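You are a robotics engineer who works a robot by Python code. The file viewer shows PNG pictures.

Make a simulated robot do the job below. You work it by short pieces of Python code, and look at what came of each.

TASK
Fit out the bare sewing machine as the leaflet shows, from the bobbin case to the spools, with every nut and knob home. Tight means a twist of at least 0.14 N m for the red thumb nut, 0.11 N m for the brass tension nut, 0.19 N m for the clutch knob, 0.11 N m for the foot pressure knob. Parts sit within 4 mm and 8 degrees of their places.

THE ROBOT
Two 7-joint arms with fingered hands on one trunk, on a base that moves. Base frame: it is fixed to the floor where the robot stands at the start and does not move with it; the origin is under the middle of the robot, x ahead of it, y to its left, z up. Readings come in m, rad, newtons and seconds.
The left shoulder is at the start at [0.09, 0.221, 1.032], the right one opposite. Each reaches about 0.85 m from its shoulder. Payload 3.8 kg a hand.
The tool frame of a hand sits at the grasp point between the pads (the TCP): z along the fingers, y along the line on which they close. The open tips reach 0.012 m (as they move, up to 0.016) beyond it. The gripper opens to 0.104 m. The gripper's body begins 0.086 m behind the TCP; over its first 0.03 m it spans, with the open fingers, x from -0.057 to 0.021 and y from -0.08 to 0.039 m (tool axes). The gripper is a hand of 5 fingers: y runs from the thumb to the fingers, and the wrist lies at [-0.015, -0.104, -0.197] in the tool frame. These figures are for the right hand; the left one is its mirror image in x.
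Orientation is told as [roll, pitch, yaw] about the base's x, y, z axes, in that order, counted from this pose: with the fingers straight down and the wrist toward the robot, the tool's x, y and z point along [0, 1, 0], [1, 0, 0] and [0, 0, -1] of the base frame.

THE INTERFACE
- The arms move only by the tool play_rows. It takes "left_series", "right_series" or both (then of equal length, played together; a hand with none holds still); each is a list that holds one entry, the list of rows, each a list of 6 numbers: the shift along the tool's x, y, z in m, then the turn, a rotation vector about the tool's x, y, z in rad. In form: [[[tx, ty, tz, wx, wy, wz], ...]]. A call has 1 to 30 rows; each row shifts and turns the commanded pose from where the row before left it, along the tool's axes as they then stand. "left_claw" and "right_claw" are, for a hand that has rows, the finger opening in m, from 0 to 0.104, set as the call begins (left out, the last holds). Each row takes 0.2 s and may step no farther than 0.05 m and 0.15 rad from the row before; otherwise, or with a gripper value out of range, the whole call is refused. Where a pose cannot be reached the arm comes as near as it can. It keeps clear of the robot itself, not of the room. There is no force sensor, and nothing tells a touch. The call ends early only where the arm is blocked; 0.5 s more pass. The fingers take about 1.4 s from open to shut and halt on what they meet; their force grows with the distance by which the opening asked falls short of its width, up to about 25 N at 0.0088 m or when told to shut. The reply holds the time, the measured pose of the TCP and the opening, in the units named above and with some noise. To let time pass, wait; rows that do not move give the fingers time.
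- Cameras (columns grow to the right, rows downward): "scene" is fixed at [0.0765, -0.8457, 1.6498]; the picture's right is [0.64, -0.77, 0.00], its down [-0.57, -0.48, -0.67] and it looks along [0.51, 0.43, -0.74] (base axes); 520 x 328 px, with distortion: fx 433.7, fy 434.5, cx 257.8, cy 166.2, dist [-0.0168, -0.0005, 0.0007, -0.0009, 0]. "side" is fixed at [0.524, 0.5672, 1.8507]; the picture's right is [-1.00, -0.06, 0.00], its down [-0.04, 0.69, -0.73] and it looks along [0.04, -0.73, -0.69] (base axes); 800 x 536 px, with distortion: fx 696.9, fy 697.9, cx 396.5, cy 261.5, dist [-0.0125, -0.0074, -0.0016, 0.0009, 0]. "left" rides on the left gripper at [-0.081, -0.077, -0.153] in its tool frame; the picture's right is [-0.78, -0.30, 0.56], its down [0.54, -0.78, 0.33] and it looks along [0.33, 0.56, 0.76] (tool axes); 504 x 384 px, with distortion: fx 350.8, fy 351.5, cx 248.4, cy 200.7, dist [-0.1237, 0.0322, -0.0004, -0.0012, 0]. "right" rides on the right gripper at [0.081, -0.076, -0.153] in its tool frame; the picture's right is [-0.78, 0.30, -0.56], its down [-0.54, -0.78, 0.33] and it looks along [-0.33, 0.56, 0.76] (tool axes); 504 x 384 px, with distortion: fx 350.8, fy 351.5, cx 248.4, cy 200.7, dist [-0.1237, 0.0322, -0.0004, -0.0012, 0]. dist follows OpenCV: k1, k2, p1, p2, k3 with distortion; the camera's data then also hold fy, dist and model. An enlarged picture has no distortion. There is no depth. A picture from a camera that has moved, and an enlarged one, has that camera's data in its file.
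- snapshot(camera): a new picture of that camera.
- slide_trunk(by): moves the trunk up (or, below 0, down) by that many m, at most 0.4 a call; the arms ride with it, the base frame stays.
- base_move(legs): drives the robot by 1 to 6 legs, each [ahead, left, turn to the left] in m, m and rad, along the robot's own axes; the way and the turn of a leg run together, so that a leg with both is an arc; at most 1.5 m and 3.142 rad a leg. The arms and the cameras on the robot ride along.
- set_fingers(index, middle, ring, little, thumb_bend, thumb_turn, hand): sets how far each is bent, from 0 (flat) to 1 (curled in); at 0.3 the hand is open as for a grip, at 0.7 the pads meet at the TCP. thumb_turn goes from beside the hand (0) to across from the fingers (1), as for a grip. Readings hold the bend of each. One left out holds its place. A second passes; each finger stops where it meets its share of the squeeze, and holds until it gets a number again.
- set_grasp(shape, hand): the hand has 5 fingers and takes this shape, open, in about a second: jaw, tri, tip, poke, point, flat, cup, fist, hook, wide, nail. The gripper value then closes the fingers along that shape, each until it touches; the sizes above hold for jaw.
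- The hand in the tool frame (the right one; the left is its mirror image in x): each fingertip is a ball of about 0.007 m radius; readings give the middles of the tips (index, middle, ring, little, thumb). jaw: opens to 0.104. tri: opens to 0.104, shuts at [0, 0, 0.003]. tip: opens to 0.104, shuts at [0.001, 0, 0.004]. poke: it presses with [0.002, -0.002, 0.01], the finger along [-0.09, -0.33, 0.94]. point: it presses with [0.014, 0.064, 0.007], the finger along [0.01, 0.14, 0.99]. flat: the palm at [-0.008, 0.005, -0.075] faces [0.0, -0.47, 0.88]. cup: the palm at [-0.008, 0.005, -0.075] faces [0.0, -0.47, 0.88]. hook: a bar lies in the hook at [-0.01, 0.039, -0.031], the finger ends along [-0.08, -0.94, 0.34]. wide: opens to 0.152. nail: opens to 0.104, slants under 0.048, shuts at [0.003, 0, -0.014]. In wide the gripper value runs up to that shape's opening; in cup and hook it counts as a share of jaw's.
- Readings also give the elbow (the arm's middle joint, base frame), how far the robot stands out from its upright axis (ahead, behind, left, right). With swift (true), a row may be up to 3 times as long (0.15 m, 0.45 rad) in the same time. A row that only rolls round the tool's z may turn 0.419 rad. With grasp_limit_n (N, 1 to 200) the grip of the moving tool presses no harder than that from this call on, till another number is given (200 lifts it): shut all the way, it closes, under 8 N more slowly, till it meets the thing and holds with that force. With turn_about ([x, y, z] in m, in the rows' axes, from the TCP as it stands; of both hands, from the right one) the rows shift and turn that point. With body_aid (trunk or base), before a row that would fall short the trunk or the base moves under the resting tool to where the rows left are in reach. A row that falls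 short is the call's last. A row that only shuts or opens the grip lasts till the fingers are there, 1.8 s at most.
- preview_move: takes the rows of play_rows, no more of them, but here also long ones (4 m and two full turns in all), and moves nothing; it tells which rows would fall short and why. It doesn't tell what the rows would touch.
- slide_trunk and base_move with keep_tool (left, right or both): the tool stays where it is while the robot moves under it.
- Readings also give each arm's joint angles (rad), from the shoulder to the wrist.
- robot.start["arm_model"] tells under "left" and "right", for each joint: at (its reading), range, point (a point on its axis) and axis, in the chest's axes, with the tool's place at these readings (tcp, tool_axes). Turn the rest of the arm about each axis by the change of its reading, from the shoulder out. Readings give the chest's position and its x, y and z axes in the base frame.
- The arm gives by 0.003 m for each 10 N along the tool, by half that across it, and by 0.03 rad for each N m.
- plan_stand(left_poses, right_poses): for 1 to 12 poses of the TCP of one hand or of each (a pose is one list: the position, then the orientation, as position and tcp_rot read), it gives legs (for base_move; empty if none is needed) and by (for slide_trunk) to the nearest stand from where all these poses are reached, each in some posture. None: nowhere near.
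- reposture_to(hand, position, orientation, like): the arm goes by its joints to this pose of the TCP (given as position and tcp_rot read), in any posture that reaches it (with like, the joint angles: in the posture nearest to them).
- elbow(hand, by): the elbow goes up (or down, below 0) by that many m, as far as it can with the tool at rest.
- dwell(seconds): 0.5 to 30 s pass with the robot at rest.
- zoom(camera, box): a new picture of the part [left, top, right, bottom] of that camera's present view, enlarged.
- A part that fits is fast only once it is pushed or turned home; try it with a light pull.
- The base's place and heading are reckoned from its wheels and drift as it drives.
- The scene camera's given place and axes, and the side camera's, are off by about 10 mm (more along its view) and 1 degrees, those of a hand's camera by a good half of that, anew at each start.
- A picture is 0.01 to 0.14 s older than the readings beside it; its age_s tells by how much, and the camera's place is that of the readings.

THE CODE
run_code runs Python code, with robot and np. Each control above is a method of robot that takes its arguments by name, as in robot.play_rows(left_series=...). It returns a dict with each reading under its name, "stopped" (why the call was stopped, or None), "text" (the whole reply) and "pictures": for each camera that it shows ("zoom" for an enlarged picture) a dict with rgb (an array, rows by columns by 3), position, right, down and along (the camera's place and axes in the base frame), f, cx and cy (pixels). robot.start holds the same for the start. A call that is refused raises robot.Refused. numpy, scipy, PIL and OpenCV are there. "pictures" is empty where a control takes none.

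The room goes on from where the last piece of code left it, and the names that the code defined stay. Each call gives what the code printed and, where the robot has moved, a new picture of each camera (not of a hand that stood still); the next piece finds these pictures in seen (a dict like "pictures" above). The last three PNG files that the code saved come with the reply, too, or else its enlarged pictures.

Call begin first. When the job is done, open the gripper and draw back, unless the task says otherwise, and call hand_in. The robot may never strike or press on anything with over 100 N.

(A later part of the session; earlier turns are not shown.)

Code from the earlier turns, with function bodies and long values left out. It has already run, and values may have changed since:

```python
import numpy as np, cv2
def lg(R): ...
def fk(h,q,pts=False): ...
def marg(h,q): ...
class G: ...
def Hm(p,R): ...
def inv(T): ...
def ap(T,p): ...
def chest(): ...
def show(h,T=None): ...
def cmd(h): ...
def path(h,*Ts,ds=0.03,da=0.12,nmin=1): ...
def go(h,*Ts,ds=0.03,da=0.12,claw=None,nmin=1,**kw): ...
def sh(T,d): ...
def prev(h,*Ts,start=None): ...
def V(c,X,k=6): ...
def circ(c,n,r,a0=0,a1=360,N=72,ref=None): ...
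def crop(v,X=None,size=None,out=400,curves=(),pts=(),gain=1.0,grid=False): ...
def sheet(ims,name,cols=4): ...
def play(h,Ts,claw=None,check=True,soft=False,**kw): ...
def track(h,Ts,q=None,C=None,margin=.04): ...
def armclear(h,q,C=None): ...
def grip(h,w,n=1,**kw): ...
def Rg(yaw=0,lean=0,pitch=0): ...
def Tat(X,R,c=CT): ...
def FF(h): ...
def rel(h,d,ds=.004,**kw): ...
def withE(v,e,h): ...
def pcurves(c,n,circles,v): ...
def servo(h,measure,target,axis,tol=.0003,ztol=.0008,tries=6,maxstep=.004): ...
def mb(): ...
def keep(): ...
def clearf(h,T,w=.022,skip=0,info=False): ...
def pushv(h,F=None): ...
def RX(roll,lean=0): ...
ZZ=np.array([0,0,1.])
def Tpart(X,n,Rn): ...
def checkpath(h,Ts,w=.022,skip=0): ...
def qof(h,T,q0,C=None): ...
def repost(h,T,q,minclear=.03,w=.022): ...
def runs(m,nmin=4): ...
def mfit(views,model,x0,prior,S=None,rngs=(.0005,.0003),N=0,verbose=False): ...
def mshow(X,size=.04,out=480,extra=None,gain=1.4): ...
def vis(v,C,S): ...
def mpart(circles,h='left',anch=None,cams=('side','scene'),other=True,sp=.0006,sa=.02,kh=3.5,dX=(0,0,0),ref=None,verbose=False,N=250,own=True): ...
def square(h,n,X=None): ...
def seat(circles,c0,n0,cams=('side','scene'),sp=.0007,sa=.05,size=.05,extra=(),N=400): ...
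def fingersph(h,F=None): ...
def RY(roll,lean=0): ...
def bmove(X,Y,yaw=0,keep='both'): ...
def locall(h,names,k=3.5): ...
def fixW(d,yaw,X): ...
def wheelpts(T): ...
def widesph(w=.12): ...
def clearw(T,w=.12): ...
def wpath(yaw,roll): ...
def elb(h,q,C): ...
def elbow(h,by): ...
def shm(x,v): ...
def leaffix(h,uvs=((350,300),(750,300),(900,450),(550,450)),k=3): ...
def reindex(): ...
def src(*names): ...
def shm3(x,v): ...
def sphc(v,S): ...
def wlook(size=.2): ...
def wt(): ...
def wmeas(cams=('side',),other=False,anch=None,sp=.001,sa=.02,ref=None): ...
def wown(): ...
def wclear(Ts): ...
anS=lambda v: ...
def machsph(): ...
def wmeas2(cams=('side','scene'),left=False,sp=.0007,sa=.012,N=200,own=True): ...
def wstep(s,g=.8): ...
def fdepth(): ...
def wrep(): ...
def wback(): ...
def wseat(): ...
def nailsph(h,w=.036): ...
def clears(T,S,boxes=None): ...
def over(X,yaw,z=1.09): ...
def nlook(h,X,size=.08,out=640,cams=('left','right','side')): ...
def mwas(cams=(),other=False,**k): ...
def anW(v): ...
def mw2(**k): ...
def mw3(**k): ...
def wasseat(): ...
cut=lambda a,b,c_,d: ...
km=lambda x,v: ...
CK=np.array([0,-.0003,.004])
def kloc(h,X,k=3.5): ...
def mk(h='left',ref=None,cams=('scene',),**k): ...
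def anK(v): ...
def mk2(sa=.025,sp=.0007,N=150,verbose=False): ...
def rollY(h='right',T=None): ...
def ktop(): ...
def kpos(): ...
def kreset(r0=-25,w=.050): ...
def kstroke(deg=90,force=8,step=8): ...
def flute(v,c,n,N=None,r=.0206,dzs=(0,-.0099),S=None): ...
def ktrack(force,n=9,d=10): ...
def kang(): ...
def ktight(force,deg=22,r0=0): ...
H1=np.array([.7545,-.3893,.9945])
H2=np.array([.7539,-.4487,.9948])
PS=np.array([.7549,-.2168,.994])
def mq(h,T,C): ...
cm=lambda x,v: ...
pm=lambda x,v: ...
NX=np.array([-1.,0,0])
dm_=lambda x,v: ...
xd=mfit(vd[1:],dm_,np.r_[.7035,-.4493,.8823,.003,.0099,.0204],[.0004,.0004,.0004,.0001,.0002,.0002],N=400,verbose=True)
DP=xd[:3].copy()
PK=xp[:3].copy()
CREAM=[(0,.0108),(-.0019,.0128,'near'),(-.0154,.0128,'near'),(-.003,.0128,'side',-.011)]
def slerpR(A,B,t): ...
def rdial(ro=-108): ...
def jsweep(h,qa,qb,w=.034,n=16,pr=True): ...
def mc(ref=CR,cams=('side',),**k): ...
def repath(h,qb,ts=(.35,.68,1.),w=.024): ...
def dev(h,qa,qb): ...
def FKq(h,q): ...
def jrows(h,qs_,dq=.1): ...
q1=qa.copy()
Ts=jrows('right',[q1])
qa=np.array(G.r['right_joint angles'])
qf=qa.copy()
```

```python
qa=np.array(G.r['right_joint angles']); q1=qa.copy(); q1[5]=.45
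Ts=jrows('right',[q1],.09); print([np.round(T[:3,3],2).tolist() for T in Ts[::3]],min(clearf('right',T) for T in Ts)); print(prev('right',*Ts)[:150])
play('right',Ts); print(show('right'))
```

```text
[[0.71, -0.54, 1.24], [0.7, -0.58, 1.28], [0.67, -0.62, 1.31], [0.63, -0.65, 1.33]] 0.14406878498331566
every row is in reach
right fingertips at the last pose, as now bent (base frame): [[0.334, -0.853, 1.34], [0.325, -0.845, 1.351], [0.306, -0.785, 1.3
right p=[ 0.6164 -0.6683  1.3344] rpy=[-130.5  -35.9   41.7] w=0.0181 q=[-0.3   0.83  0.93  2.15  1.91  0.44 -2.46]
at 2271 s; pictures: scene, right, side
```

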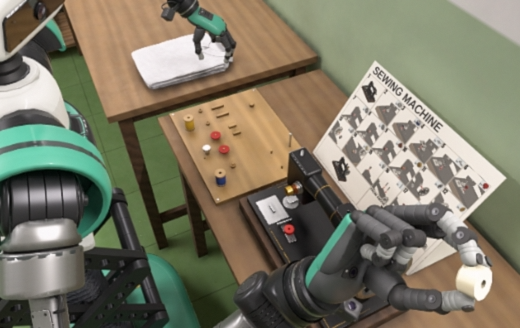

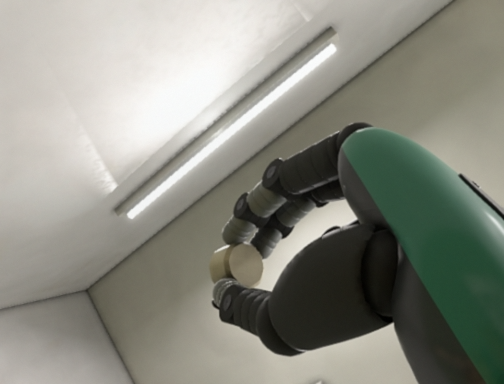

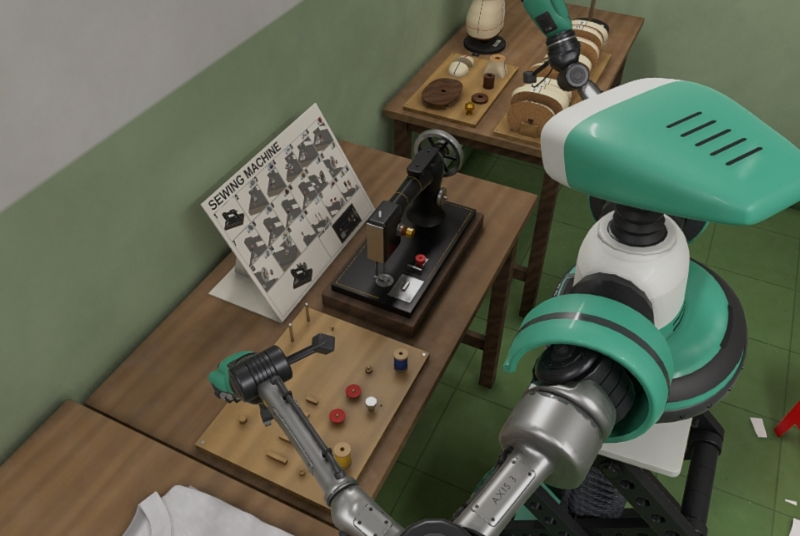

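```python
X=ap(FF('right'),G.ch+[0,0,.012]); sheet([crop(V('scene',X),X,.05,640,gain=1.2)],'a.png')
qa=np.array(G.r['right_joint angles']); q1=qa.copy(); q1[4]-=np.pi; q1[6]+=np.pi; q1[5]=.55
Ts=jrows('right',[q1],.15); print([np.round(T[:3,3],2).tolist() for T in Ts[::3]],min(clearf('right',T) for T in Ts)); print(prev('right',*Ts)[:150])
play('right',Ts); print(show('right'))
rt=[Tat([.70,-.46,1.13],RX(-108),CK),Tpart([.655,-.455,1.04],NX,RX(-108)),Tpart([.65,-.452,.93],NX,RX(-108)),Tpart(DP+NX*.035,NX,RX(-108))]
print(checkpath('right',rt,w=.024)); pp=path('right',*rt); print(prev('right',*pp)[:150])
```

```text
[[0.61, -0.66, 1.34], [0.61, -0.62, 1.36], [0.61, -0.57, 1.37], [0.63, -0.53, 1.36], [0.65, -0.5, 1.33], [0.68, -0.49, 1.29], [0.7, -0.5, 1.24]] 0.14256176005359403
every row is in reach
right fingertips at the last pose, as now bent (base frame): [[0.478, -0.749, 1.208], [0.476, -0.743, 1.224], [0.41, -0.711, 1.2
right p=[ 0.7146 -0.5218  1.2165] rpy=[-108.3    4.8   69.6] w=0.0188 q=[-1.09  1.04  1.35  2.16 -0.01  0.25 -0.3 ]
marg 0.04 clear (0.0302, [0, -19, 4]) arm 0.122 hh 0.568 [-0.73  0.84  0.48  1.91 -0.58  0.68 -0.45]
True
every row is in reach
right fingertips at the last pose, as now bent (base frame): [[0.457, -0.663, 0.867], [0.46, -0.656, 0.883], [0.39, -0.646, 0.90
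at 2275 s; pictures: scene, right, side, a.png
```

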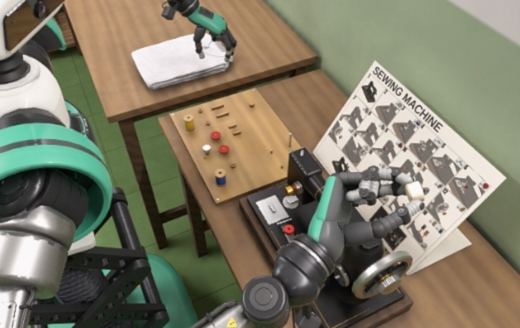

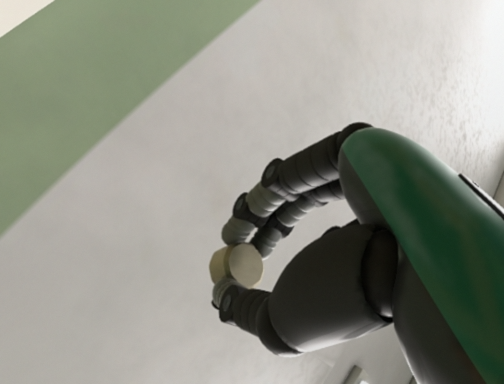

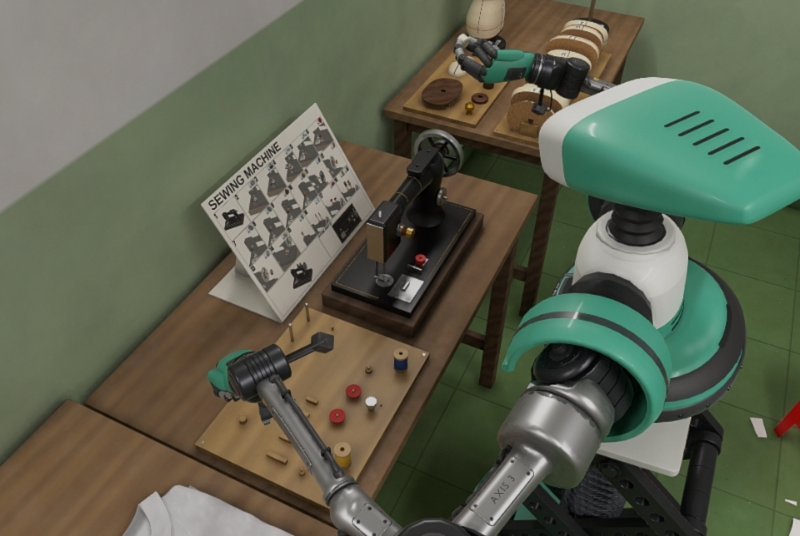

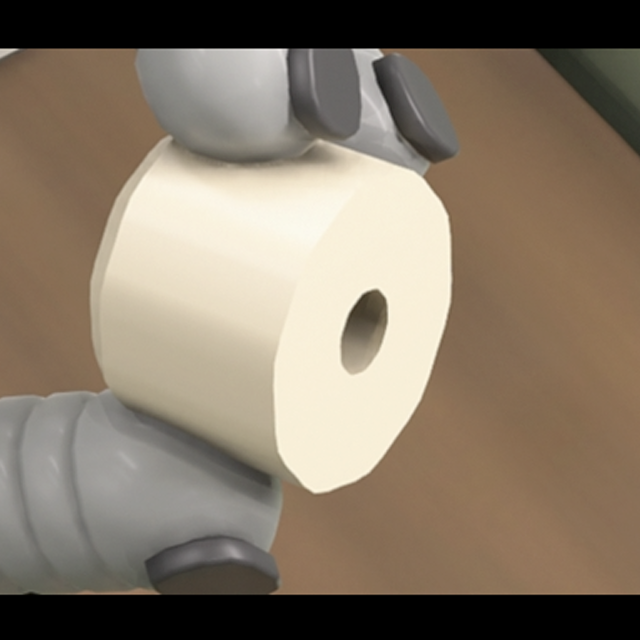

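```python
go('right',rt[0],ds=.02,da=.08); print(show('right'))
c=mc(ref=None,cams=('side',),sa=.03); print(np.round(G.nh,3))
rt=[Tpart([.655,-.455,1.04],NX,RX(-108)),Tpart([.65,-.452,.93],NX,RX(-108)),Tpart(DP+NX*.035,NX,RX(-108))]
go('right',*rt,ds=.02); print(show('right'))
def dialc(v,S=None): 
    cs=dm_(xd,v); return cs if S is None else [C[i:j] for C in cs for i,j in runs(vis(v,C,S))]
X=DP+NX*.012
vs=[V('right',X,3),V('side',X),V('scene',X)]; F=vs[0]['F']
sheet([crop(v,X,.09,640,[np.repeat(np.vstack(dialc(v)+pcurves(ap(F,G.ch),F[:3,:3]@G.nh,CREAM,v)),2,0)],gain=1.3) for v in vs],'a.png',3)
```

```text
right p=[ 0.6953 -0.4605  1.1296] rpy=[-90.   18.   90.1] w=0.0188 q=[-1.11  1.04  1.38  2.17 -0.66  0.65  0.33]
  rel [ 692.01 -461.08 1130.63] n [-1.     0.029  0.001] inhand [-0.8 -0.9 -2.9] 0.0188
[-0.01   0.028 -1.   ]
right p=[ 0.6728 -0.4501  0.8799] rpy=[-90.2  18.   91.5] w=0.0188 q=[-0.59  0.68  0.51  1.91 -0.88  0.79 -0.24]
at 2281 s; pictures: scene, right, side, a.png
```

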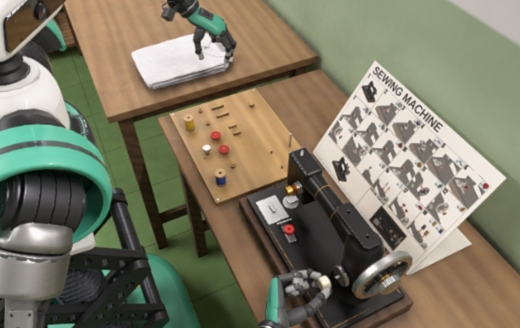

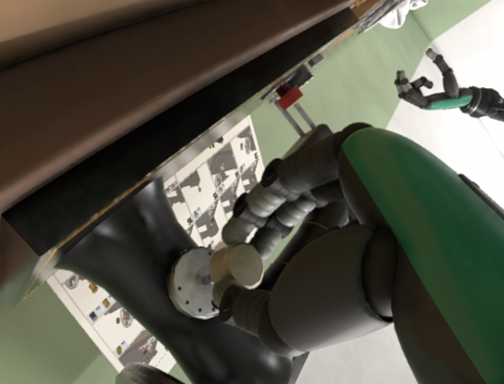

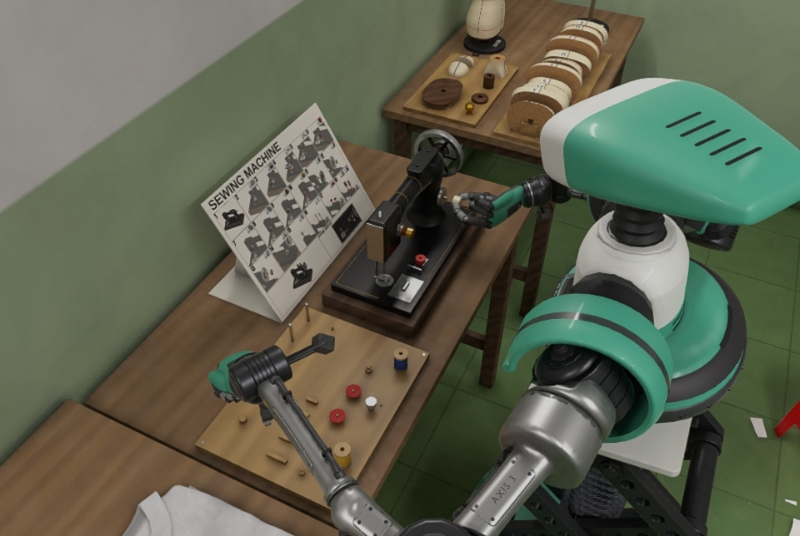

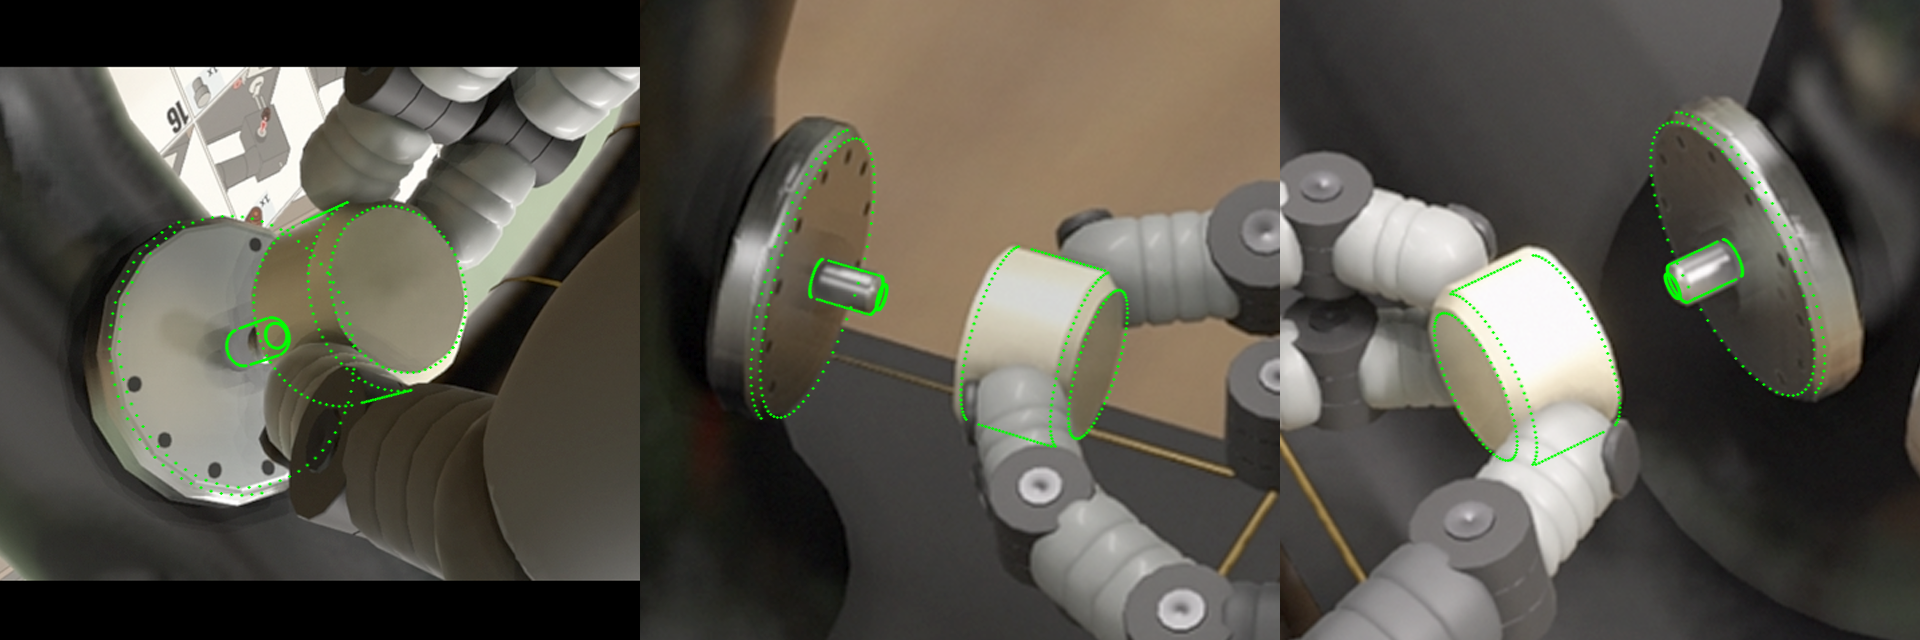

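```python
CREAM=[(0,.0108),(-.0019,.0128,'near'),(-.016,.0128,'near'),(-.003,.0128,'side',-.012)]
def anD(v):
    if v['cam'] in G.FC: return None
    F=v['F']; cc=ap(F,G.ch); nn=F[:3,:3]@G.nh
    S=np.vstack([fingersph('right',F),[[*p,.006] for dz in (.004,.011) for r in (.003,.0085) for p in circ(cc-nn*dz,nn,r,N=12)]])
    cs=pcurves(DP,NX,[(-.0098,.0204),(-.0108,.0214,'near')],v); return [C[i:j] for C in cs for i,j in runs(vis(v,C,S))]
def mcd(**k):
    c,n=mpart(CREAM,'right',anD,cams=('side','scene'),other=False,ref=DP,kh=3,N=150,sa=.02,**k); print('      mouth',np.round((c-n*.016-DP)*1000,2)); return c
c=mcd(verbose=True); c2=mcd(own=False)
square('right',NX,DP+NX*.019); c=mcd()
c=servo('right',mcd,DP+NX*.018,NX,tol=.0004,tries=4)
sheet(mshow(DP+NX*.005,.07,640,extra=lambda v:dialc(v)[:4]),'a.png',3)
```

```text
anch right [-0.78  1.57  0.1 ] 33 73
  fit [ 0.6706 -0.4485  0.8817  0.0002 -0.    ] [(43, 95, 0.17), (102, 120, 0.06), (83, 141, 0.12)]
  rel [-32.82   0.67  -0.39] n [-1.    -0.001  0.009] inhand [-1.1 -1.5 -2.2] 0.0188
      mouth [-16.82   0.68  -0.53]
  rel [-32.76   0.61  -0.47] n [-1.    -0.002  0.005] inhand [-1.  -1.5 -2.2] 0.0188
      mouth [-16.76   0.64  -0.56]
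  rel [-20.79   0.19  -1.03] n [-1.    -0.     0.012] inhand [-1.3 -0.7 -1.9] 0.0188
      mouth [-4.79  0.19 -1.22]
  rel [-20.76   0.24  -0.98] n [-1.     0.005  0.016] inhand [-1.3 -0.6 -1.8] 0.0188
      mouth [-4.77  0.16 -1.24]
  servo 0 [-2.76  0.24 -0.98]
  rel [-18.66  -0.94   0.53] n [-1.     0.001  0.011] inhand [-1.2 -0.8 -1.9] 0.0188
      mouth [-2.66 -0.95  0.35]
  servo 1 [-0.66 -0.94  0.53]
  rel [-18.34   0.45  -0.09] n [-1.    -0.007  0.004] inhand [-1.  -1.2 -2. ] 0.0188
      mouth [-2.34  0.57 -0.16]
  servo 2 [-0.34  0.45 -0.09]
at 2283 s; pictures: scene, right, side, a.png
```

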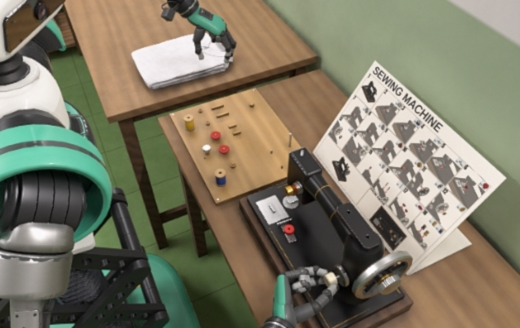

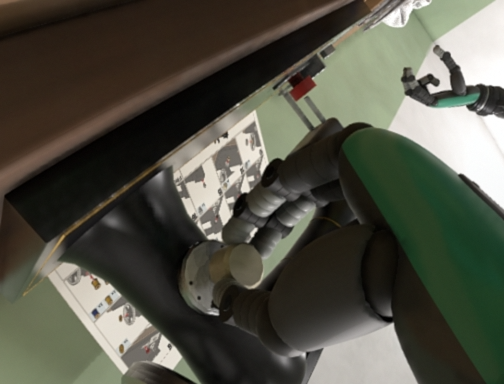

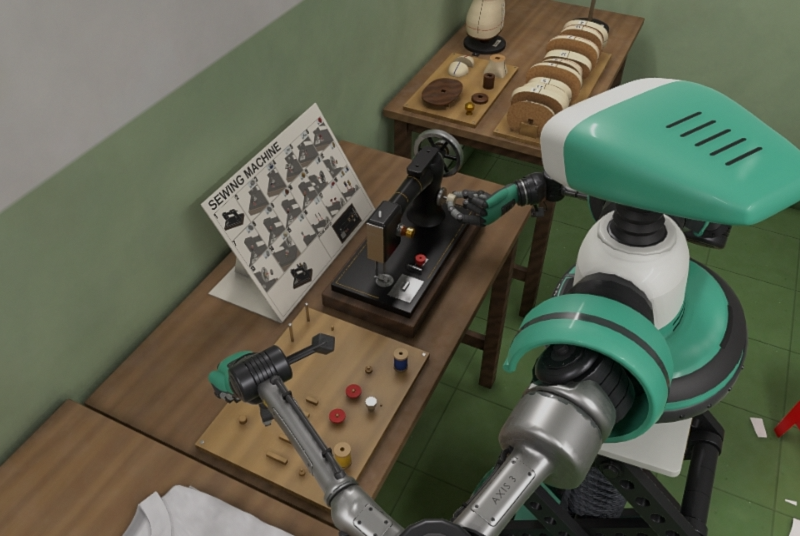

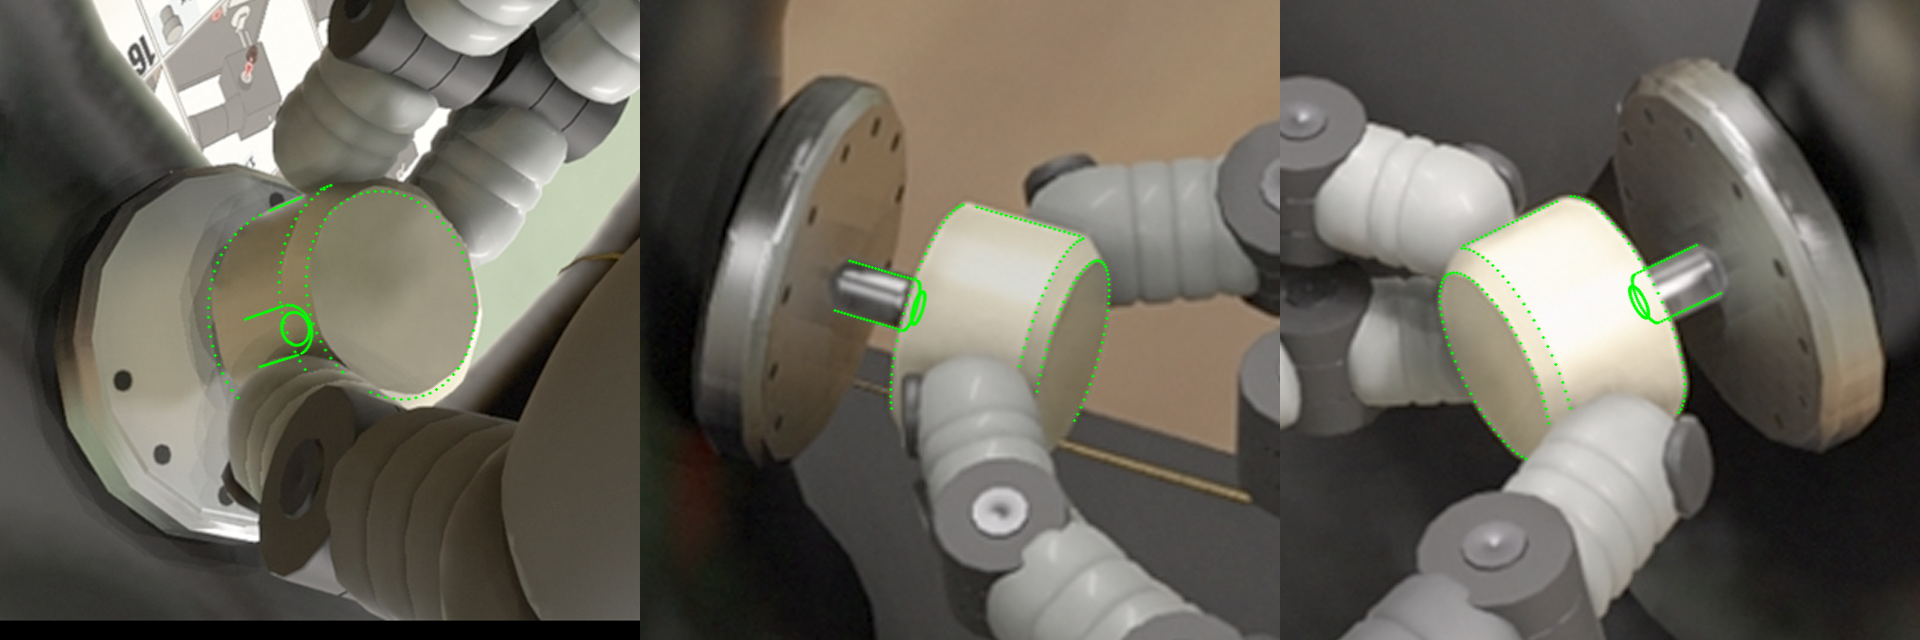

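```python
for k in range(8):
    e=G.c-DP
    rel('right',[.002,-e[1]*.6,-e[2]*.6],ds=.0012,nmin=2); c=mcd(); pv=pushv('right'); print('     push',np.round(pv*1000,1))
    if pv[0]>.002 or (c-DP)[0]>-.0068 or np.linalg.norm(G.n-NX)>.08: break
sheet(mshow(DP+NX*.002,.07,640),'a.png',3)
```

```text
rel [-15.73  -1.95  -0.66] n [-1.    -0.    -0.003] inhand [-0.9 -0.8 -2.8] 0.0188
      mouth [ 0.27 -1.95 -0.62]
     push [0.5 1.  0.5]
  rel [-13.37  -1.23  -0.09] n [-1.     0.01   0.015] inhand [-1.  -0.5 -2.4] 0.0188
      mouth [ 2.63 -1.39 -0.34]
     push [0.7 1.6 1. ]
  rel [-12.91   0.74   0.87] n [-0.999  0.011  0.053] inhand [-0.9 -1.1 -2.5] 0.0189
      mouth [3.06 0.56 0.02]
     push [0.7 1.7 0.3]
  rel [-10.57   0.94   1.01] n [-0.998  0.008  0.057] inhand [-1.1 -0.9 -2.1] 0.0189
      mouth [5.4 0.8 0.1]
     push [ 1.   0.6 -0.7]
  rel [-7.89  0.75  0.49] n [-0.999  0.013  0.03 ] inhand [-1.1 -1.  -2.1] 0.0189
      mouth [8.1  0.55 0.01]
     push [ 0.5  0.  -0.7]
  rel [-6.    0.06 -0.4 ] n [-1.    -0.006  0.001] inhand [-1.  -0.7 -2.3] 0.019
      mouth [10.    0.15 -0.41]
     push [0.4 0.2 0.1]
at 2287 s; pictures: scene, right, side, a.png
```

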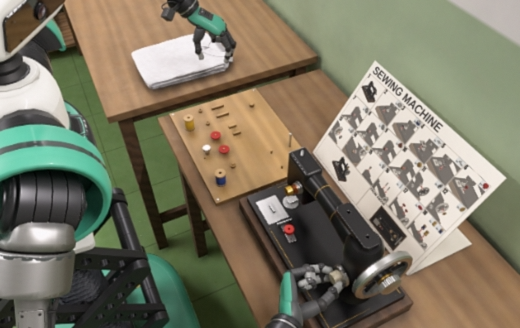

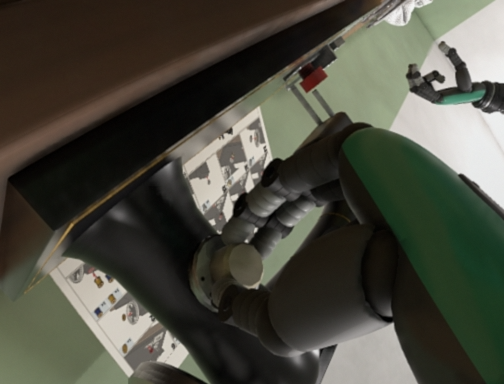

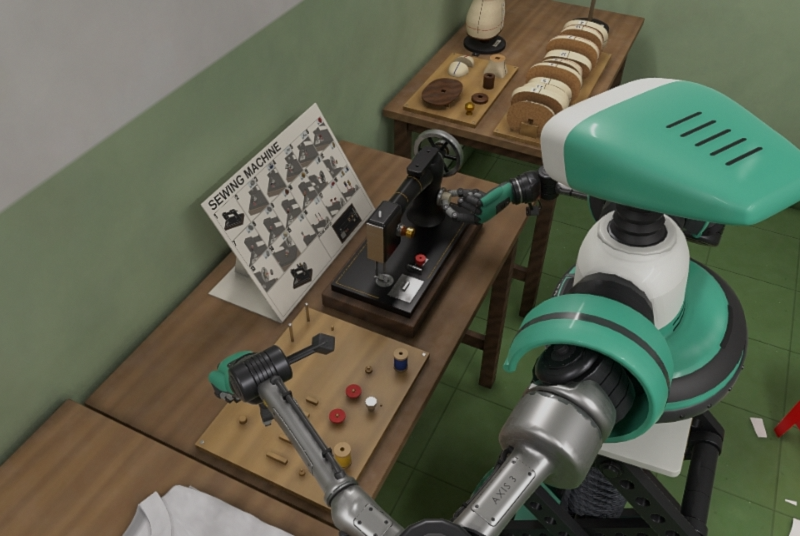

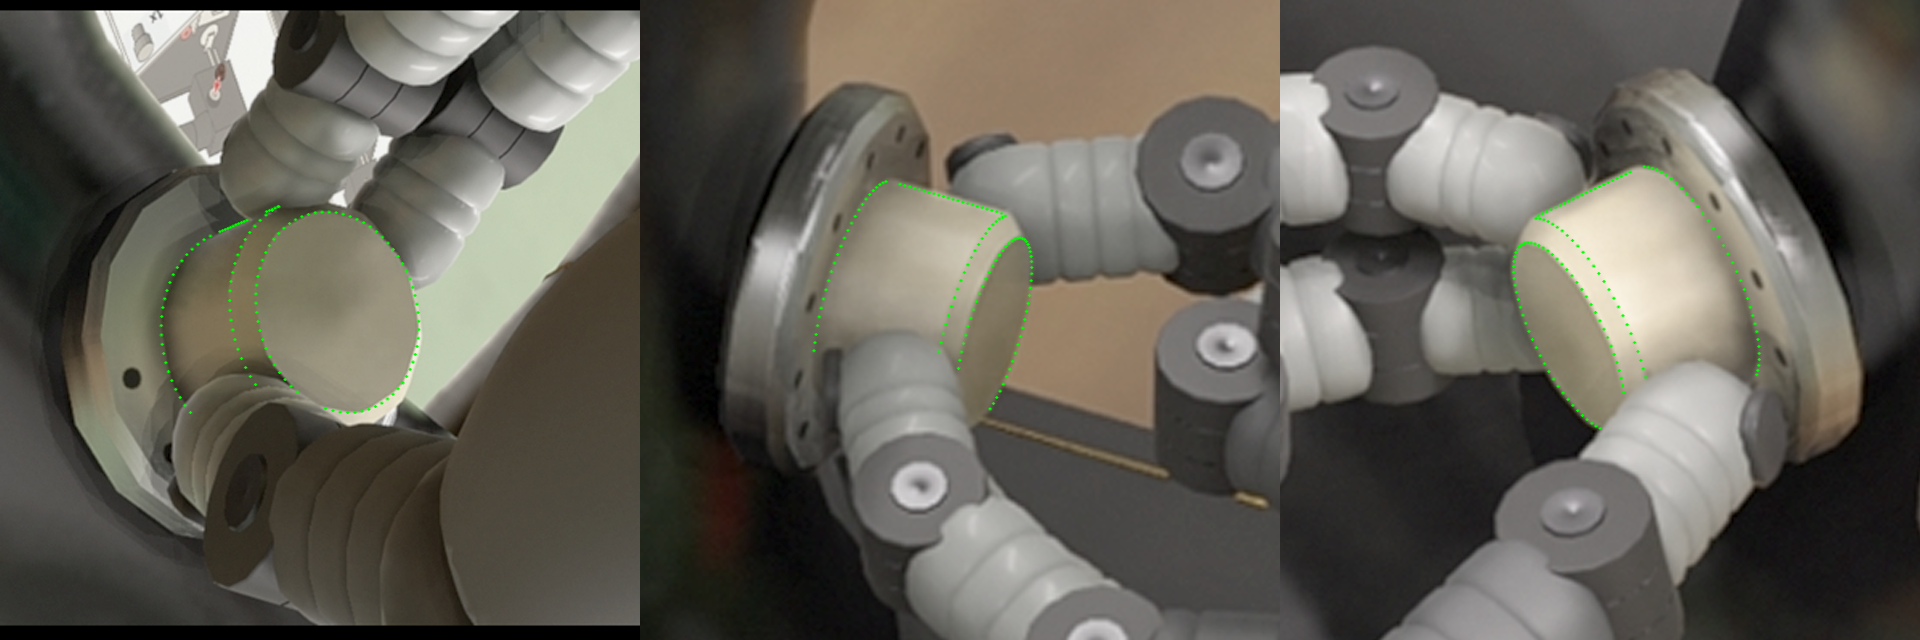

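```python
for d in (.002,.002,-.004,-.0012,-.0012):
    rel('right',[d,0,0],ds=.0015,nmin=2); c=mcd(); pv=pushv('right'); print('     push',np.round(pv*1000,1))
    if (c-DP)[0]<-.0072: break
sheet(mshow(DP+NX*.002,.07,640),'a.png',3)
```

```text
rel [-6.37 -0.09 -0.13] n [-1.     0.003 -0.001] inhand [-1.1 -0.9 -2.9] 0.0191
      mouth [ 9.63 -0.15 -0.11]
     push [ 2.4  0.6 -0.4]
  rel [-6.55 -0.1  -0.15] n [-1.     0.002 -0.   ] inhand [-1.1 -1.2 -3.4] 0.019
      mouth [ 9.45 -0.13 -0.14]
     push [ 4.2  0.3 -0.8]
  rel [-6.7   0.05  0.15] n [-1.     0.005  0.002] inhand [-1.1 -1.2 -2.4] 0.019
      mouth [ 9.3  -0.03  0.11]
     push [ 0.8  0.4 -0.4]
  rel [-6.58 -0.15 -0.11] n [-1.     0.003 -0.002] inhand [-1.5 -0.4 -1.9] 0.0176
      mouth [ 9.42 -0.2  -0.07]
     push [-0.1  1.3 -0.6]
  rel [-6.69  0.05  0.1 ] n [-1.     0.003 -0.   ] inhand [-1.3 -0.9 -1.4] 0.0172
      mouth [9.31 0.   0.11]
     push [-0.7  0.9 -1.2]
at 2290 s; pictures: scene, side, a.png
```

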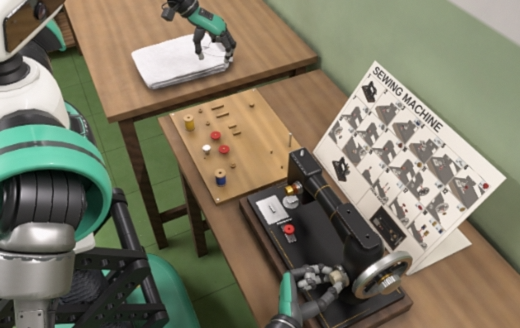

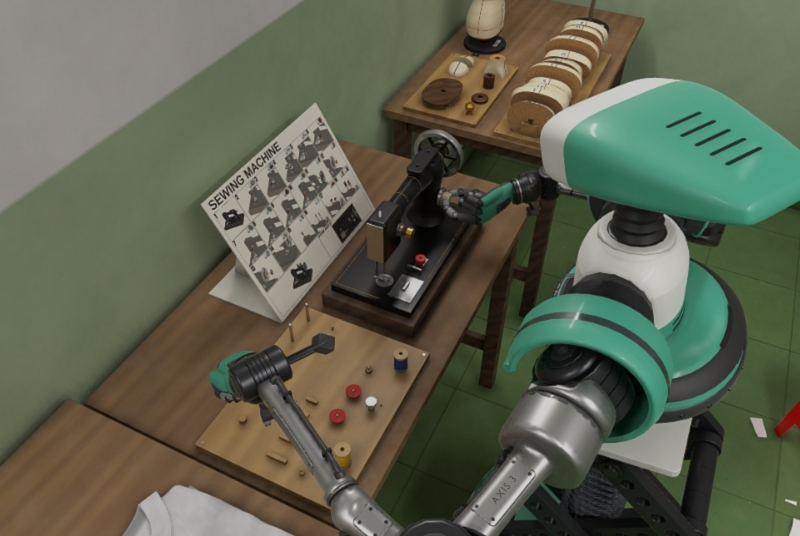

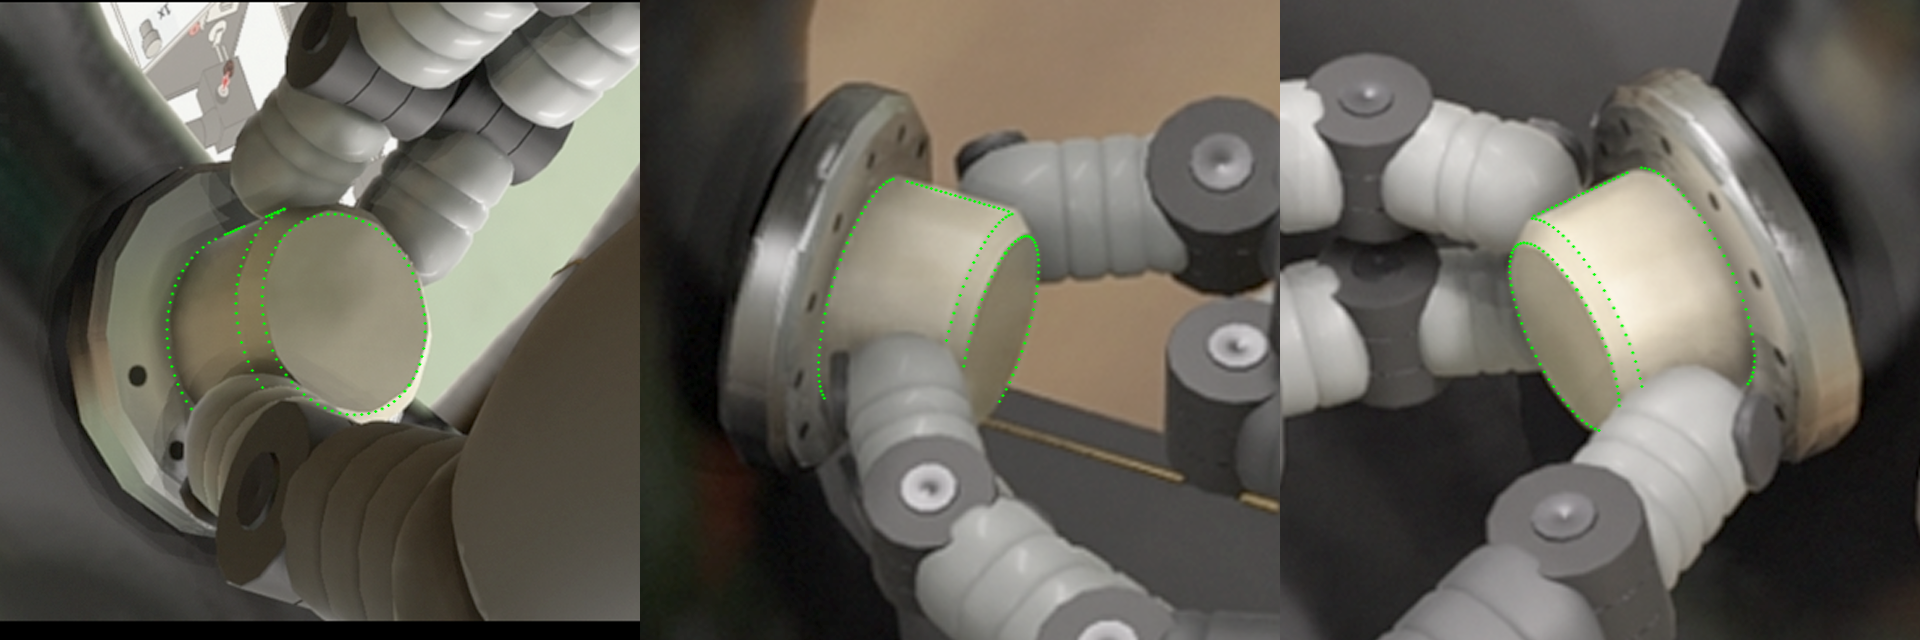

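```python
rel('right',[-.0014,0,0],ds=.0015,nmin=2); c=mcd(); pv=pushv('right'); print('     push',np.round(pv*1000,1))
rel('right',[-pv[0]+.001,0,0],ds=.0015,nmin=2); c=mcd()
grip('right',.040,n=3); rel('right',[-.035,0,0],ds=.007)
x,n,ims=seat(CREAM,DP+NX*.0066,NX,sa=.02,size=.06,extra=[('right',4)]); sheet(ims,'a.png',3)
```

```text
rel [-6.63  0.05 -0.12] n [-1.     0.001  0.003] inhand [-1.  -0.8 -1.2] 0.0168
      mouth [ 9.37  0.03 -0.17]
     push [-1.5  0.7 -0.5]
  rel [-6.11 -1.35 -0.72] n [-1.     0.005 -0.008] inhand [-1.  -0.4 -2.1] 0.017
      mouth [ 9.89 -1.44 -0.59]
seat [-0.06 -0.24 -0.04] n [-1.     0.009  0.006] tilt 0.6
at 2295 s; pictures: scene, right, side, a.png
```

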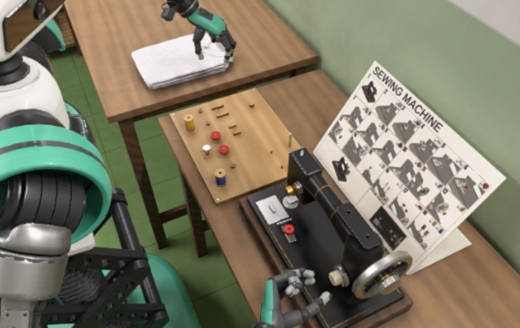

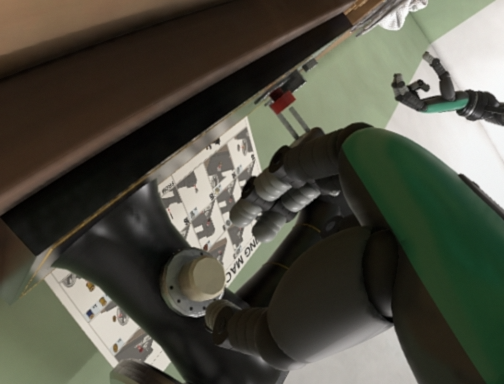

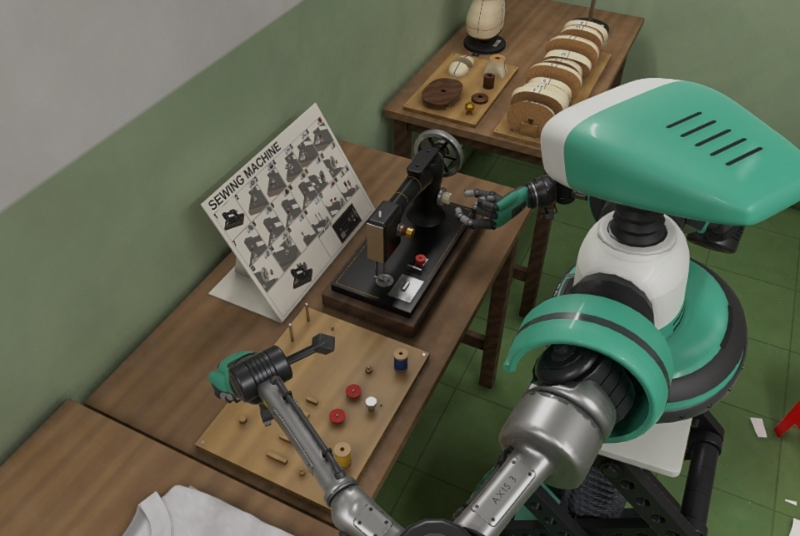

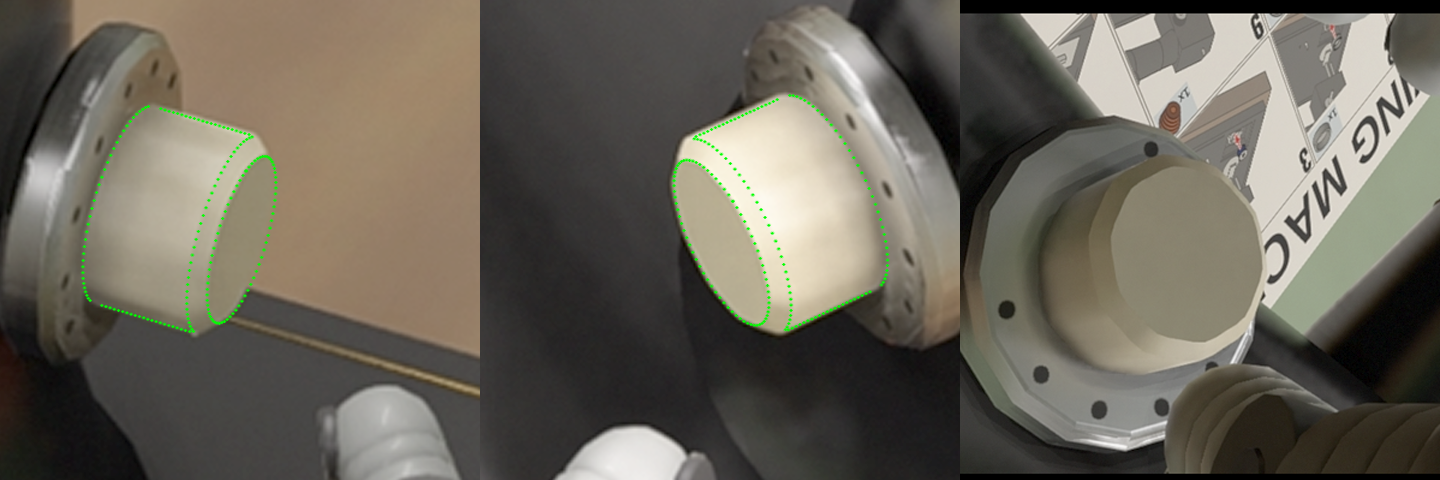

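```python
keep(); G.box+=[([.696,-.463,.869],[.714,-.436,.896])]
rt=[Tat([.645,-.452,.93],RX(-108),CK),Tat([.655,-.455,1.04],RX(-108),CK),Tat([.70,-.46,1.13],RX(-108),CK)]
assert checkpath('right',rt,w=.04); go('right',*rt); print(show('right'))
qa=np.array(G.r['right_joint angles']); Tn=Tat([.70,-.30,1.10],Rg(40),CK); qn=qof('right',Tn,[.8,1.1,-.4,2.0,1.4,-1.4,.2]); print(np.round(qn,2),jsweep('right',qa,qn),dev('right',qa,qn))
Ts=jrows('right',[qn],.09); print(len(Ts),prev('right',*[Ts[int(i)] for i in np.linspace(0,len(Ts)-1,min(30,len(Ts)))])[:200])
```

```text
marg 0.27 clear (0.0411, [0, -27, 4]) arm 0.153 hh 0.567 [-0.87  1.02  1.22  2.17 -0.85  0.72  0.46]
right p=[ 0.695  -0.4618  1.1286] rpy=[-89.8  18.   90.4] w=0.0399 q=[-0.8   1.    1.17  2.15 -0.89  0.76  0.48]
[ 0.694 -0.462  1.129] [ 1.  0. -0.] [0.119 0.22  0.356]
[ 0.738 -0.478  1.234] [ 0.95 -0.22  0.21] [0.119 0.19  0.387]
[ 0.784 -0.508  1.248] [ 0.93 -0.37 -0.04] [0.14  0.173 0.415]
[ 0.825 -0.467  1.195] [ 0.84 -0.23 -0.5 ] [0.156 0.181 0.444]
[ 0.803 -0.369  1.133] [ 0.5   0.02 -0.86] [0.117 0.207 0.473]
[ 0.7   -0.3    1.104] [-0. -0. -1.] [0.112 0.216 0.411]
[ 1.04  1.06 -0.38  2.01  1.49 -1.6   0.04] [0.106  0.172  0.3559] 0.147
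27 every row is in reach
right fingertips at the last pose, as now bent (base frame): [[0.559, -0.528, 1.096], [0.564, -0.545, 1.096], [0.537, -0.57, 1.155], [0.539, -0.581, 1.162], [0.509, -0.553, 1.097
at 2298 s; pictures: scene, right, side
```

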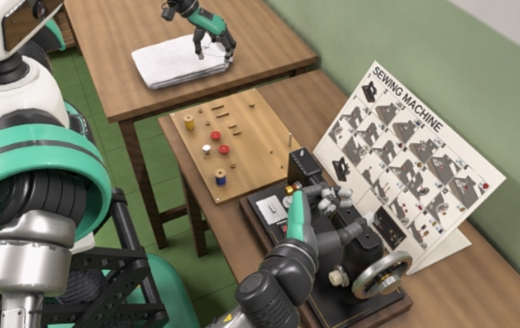

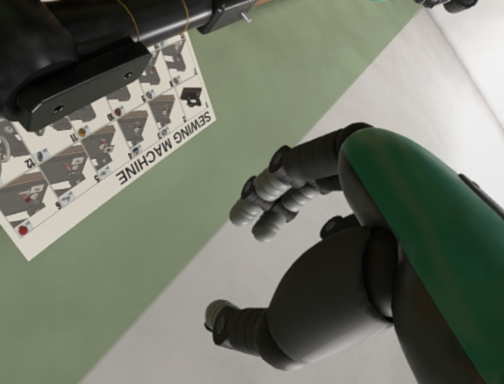

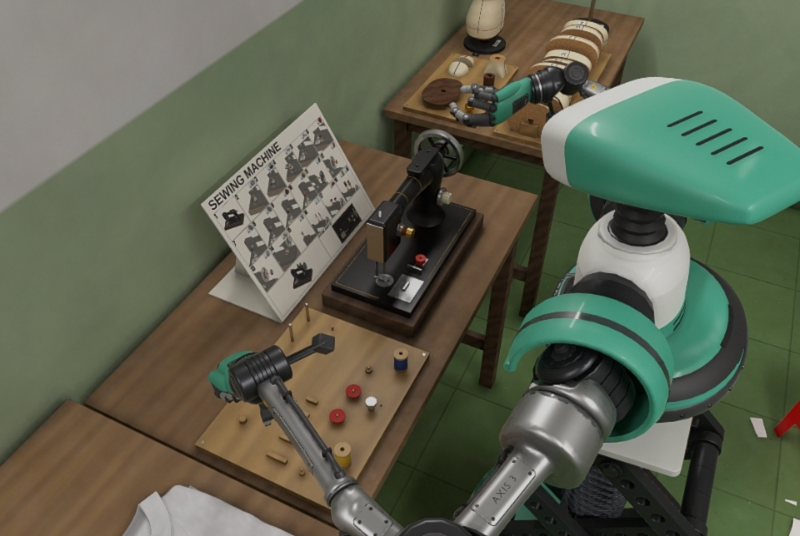

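```python
play('right',Ts); go('right',Tn); print(show('right'))
Fl=leaffix('right'); Fu=FF('right'); eR=np.r_[Fl[:3,3]-Fu[:3,3],lg(Fl[:3,:3]@Fu[:3,:3].T)]
vp2=[withE(V('right',PS,6),eR,'right'),V('side',PS),V('scene',PS)]
sheet([crop(v,PS-[0,0,.005],.04,640,gain=1.3,pts=[PS]) for v in vp2],'a.png',3)
```

```text
right p=[ 0.6969 -0.3016  1.1016] rpy=[-0.5  0.2 40.2] w=0.0399 q=[-0.22  1.94  0.59  2.03  2.03 -0.98 -0.08]
leaf [-0.48  0.21  0.46] [ 0.048  0.042 -0.01 ]
at 2304 s; pictures: scene, right, side, a.png
```

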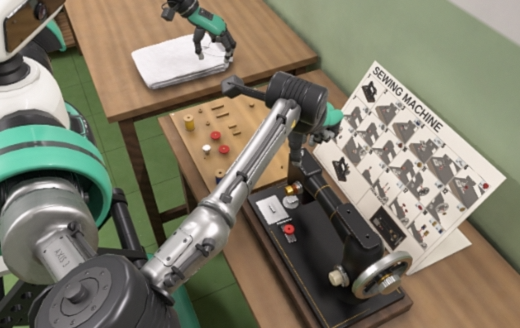

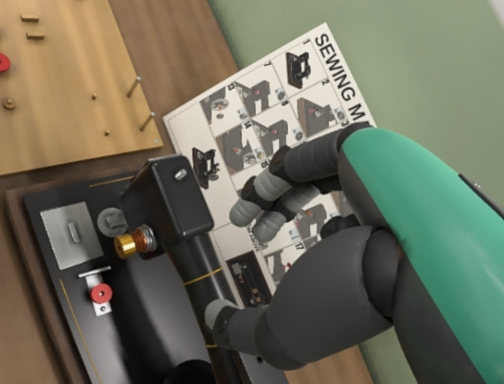

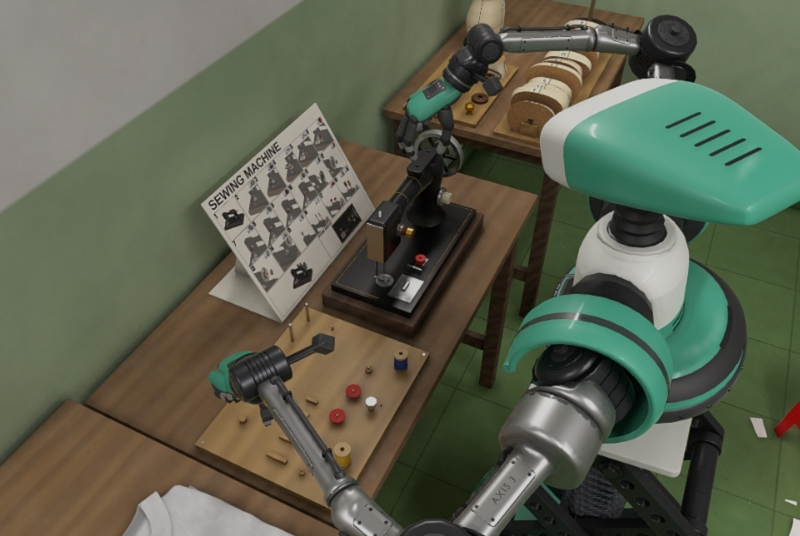

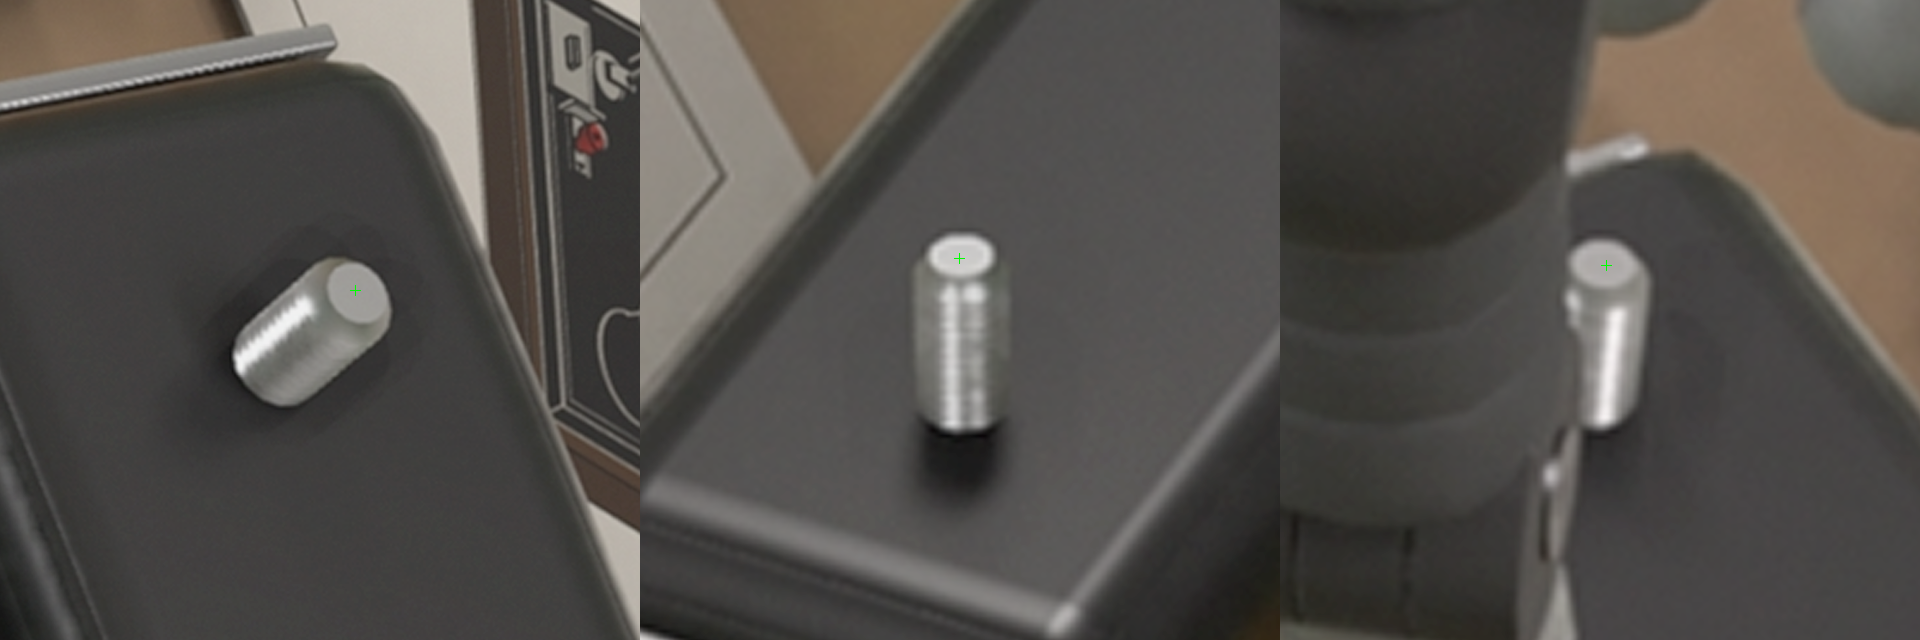

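```python
Tp_=Tat(PK-[0,0,.005],Rg(75),CK)
rt=[Tat([.66,-.10,1.03],Rg(60),CK),sh(Tp_,[0,0,.10]),sh(Tp_,[0,0,.03])]
assert checkpath('right',rt,w=.03); go('right',*rt,claw=.029); print(show('right'))
sm=lambda x,v:pcurves(x[:3],ZZ,[(0,x[3]-.001),(-.0012,x[3],'side',-.0095),(-.001,x[3],'far'),(-x[4],x[3],'near')],v)
vs=[vp2[0],V('side',PS),V('scene',PS)]
xps=mfit(vs[1:],sm,np.r_[PS,.003,.012],[.0004]*3+[.0001,.0004],N=400,verbose=True); x2=mfit(vs,sm,xps,[.0004]*3+[.0001,.0004],N=100,verbose=True); ims=mshow(PS-[0,0,.005],.03,480)
vh=[V(c_,X) for X in (H1,H2) for c_ in ('side','scene')]
sheet(ims+[ims[0]*0]+[crop(v,X,.03,480,gain=1.6,pts=[X]) for v,X in zip(vh,(H1,H1,H2,H2))],'a.png',4)
```

```text
no track
Traceback (most recent call last):
  File "code308", line 3, in <module>
    assert checkpath('right',rt,w=.03); go('right',*rt,claw=.029); print(show('right'))
           ~~~~~~~~~^^^^^^^^^^^^^^^^^^
AssertionError
at 2304 s; pictures: none, as the robot has not moved
```

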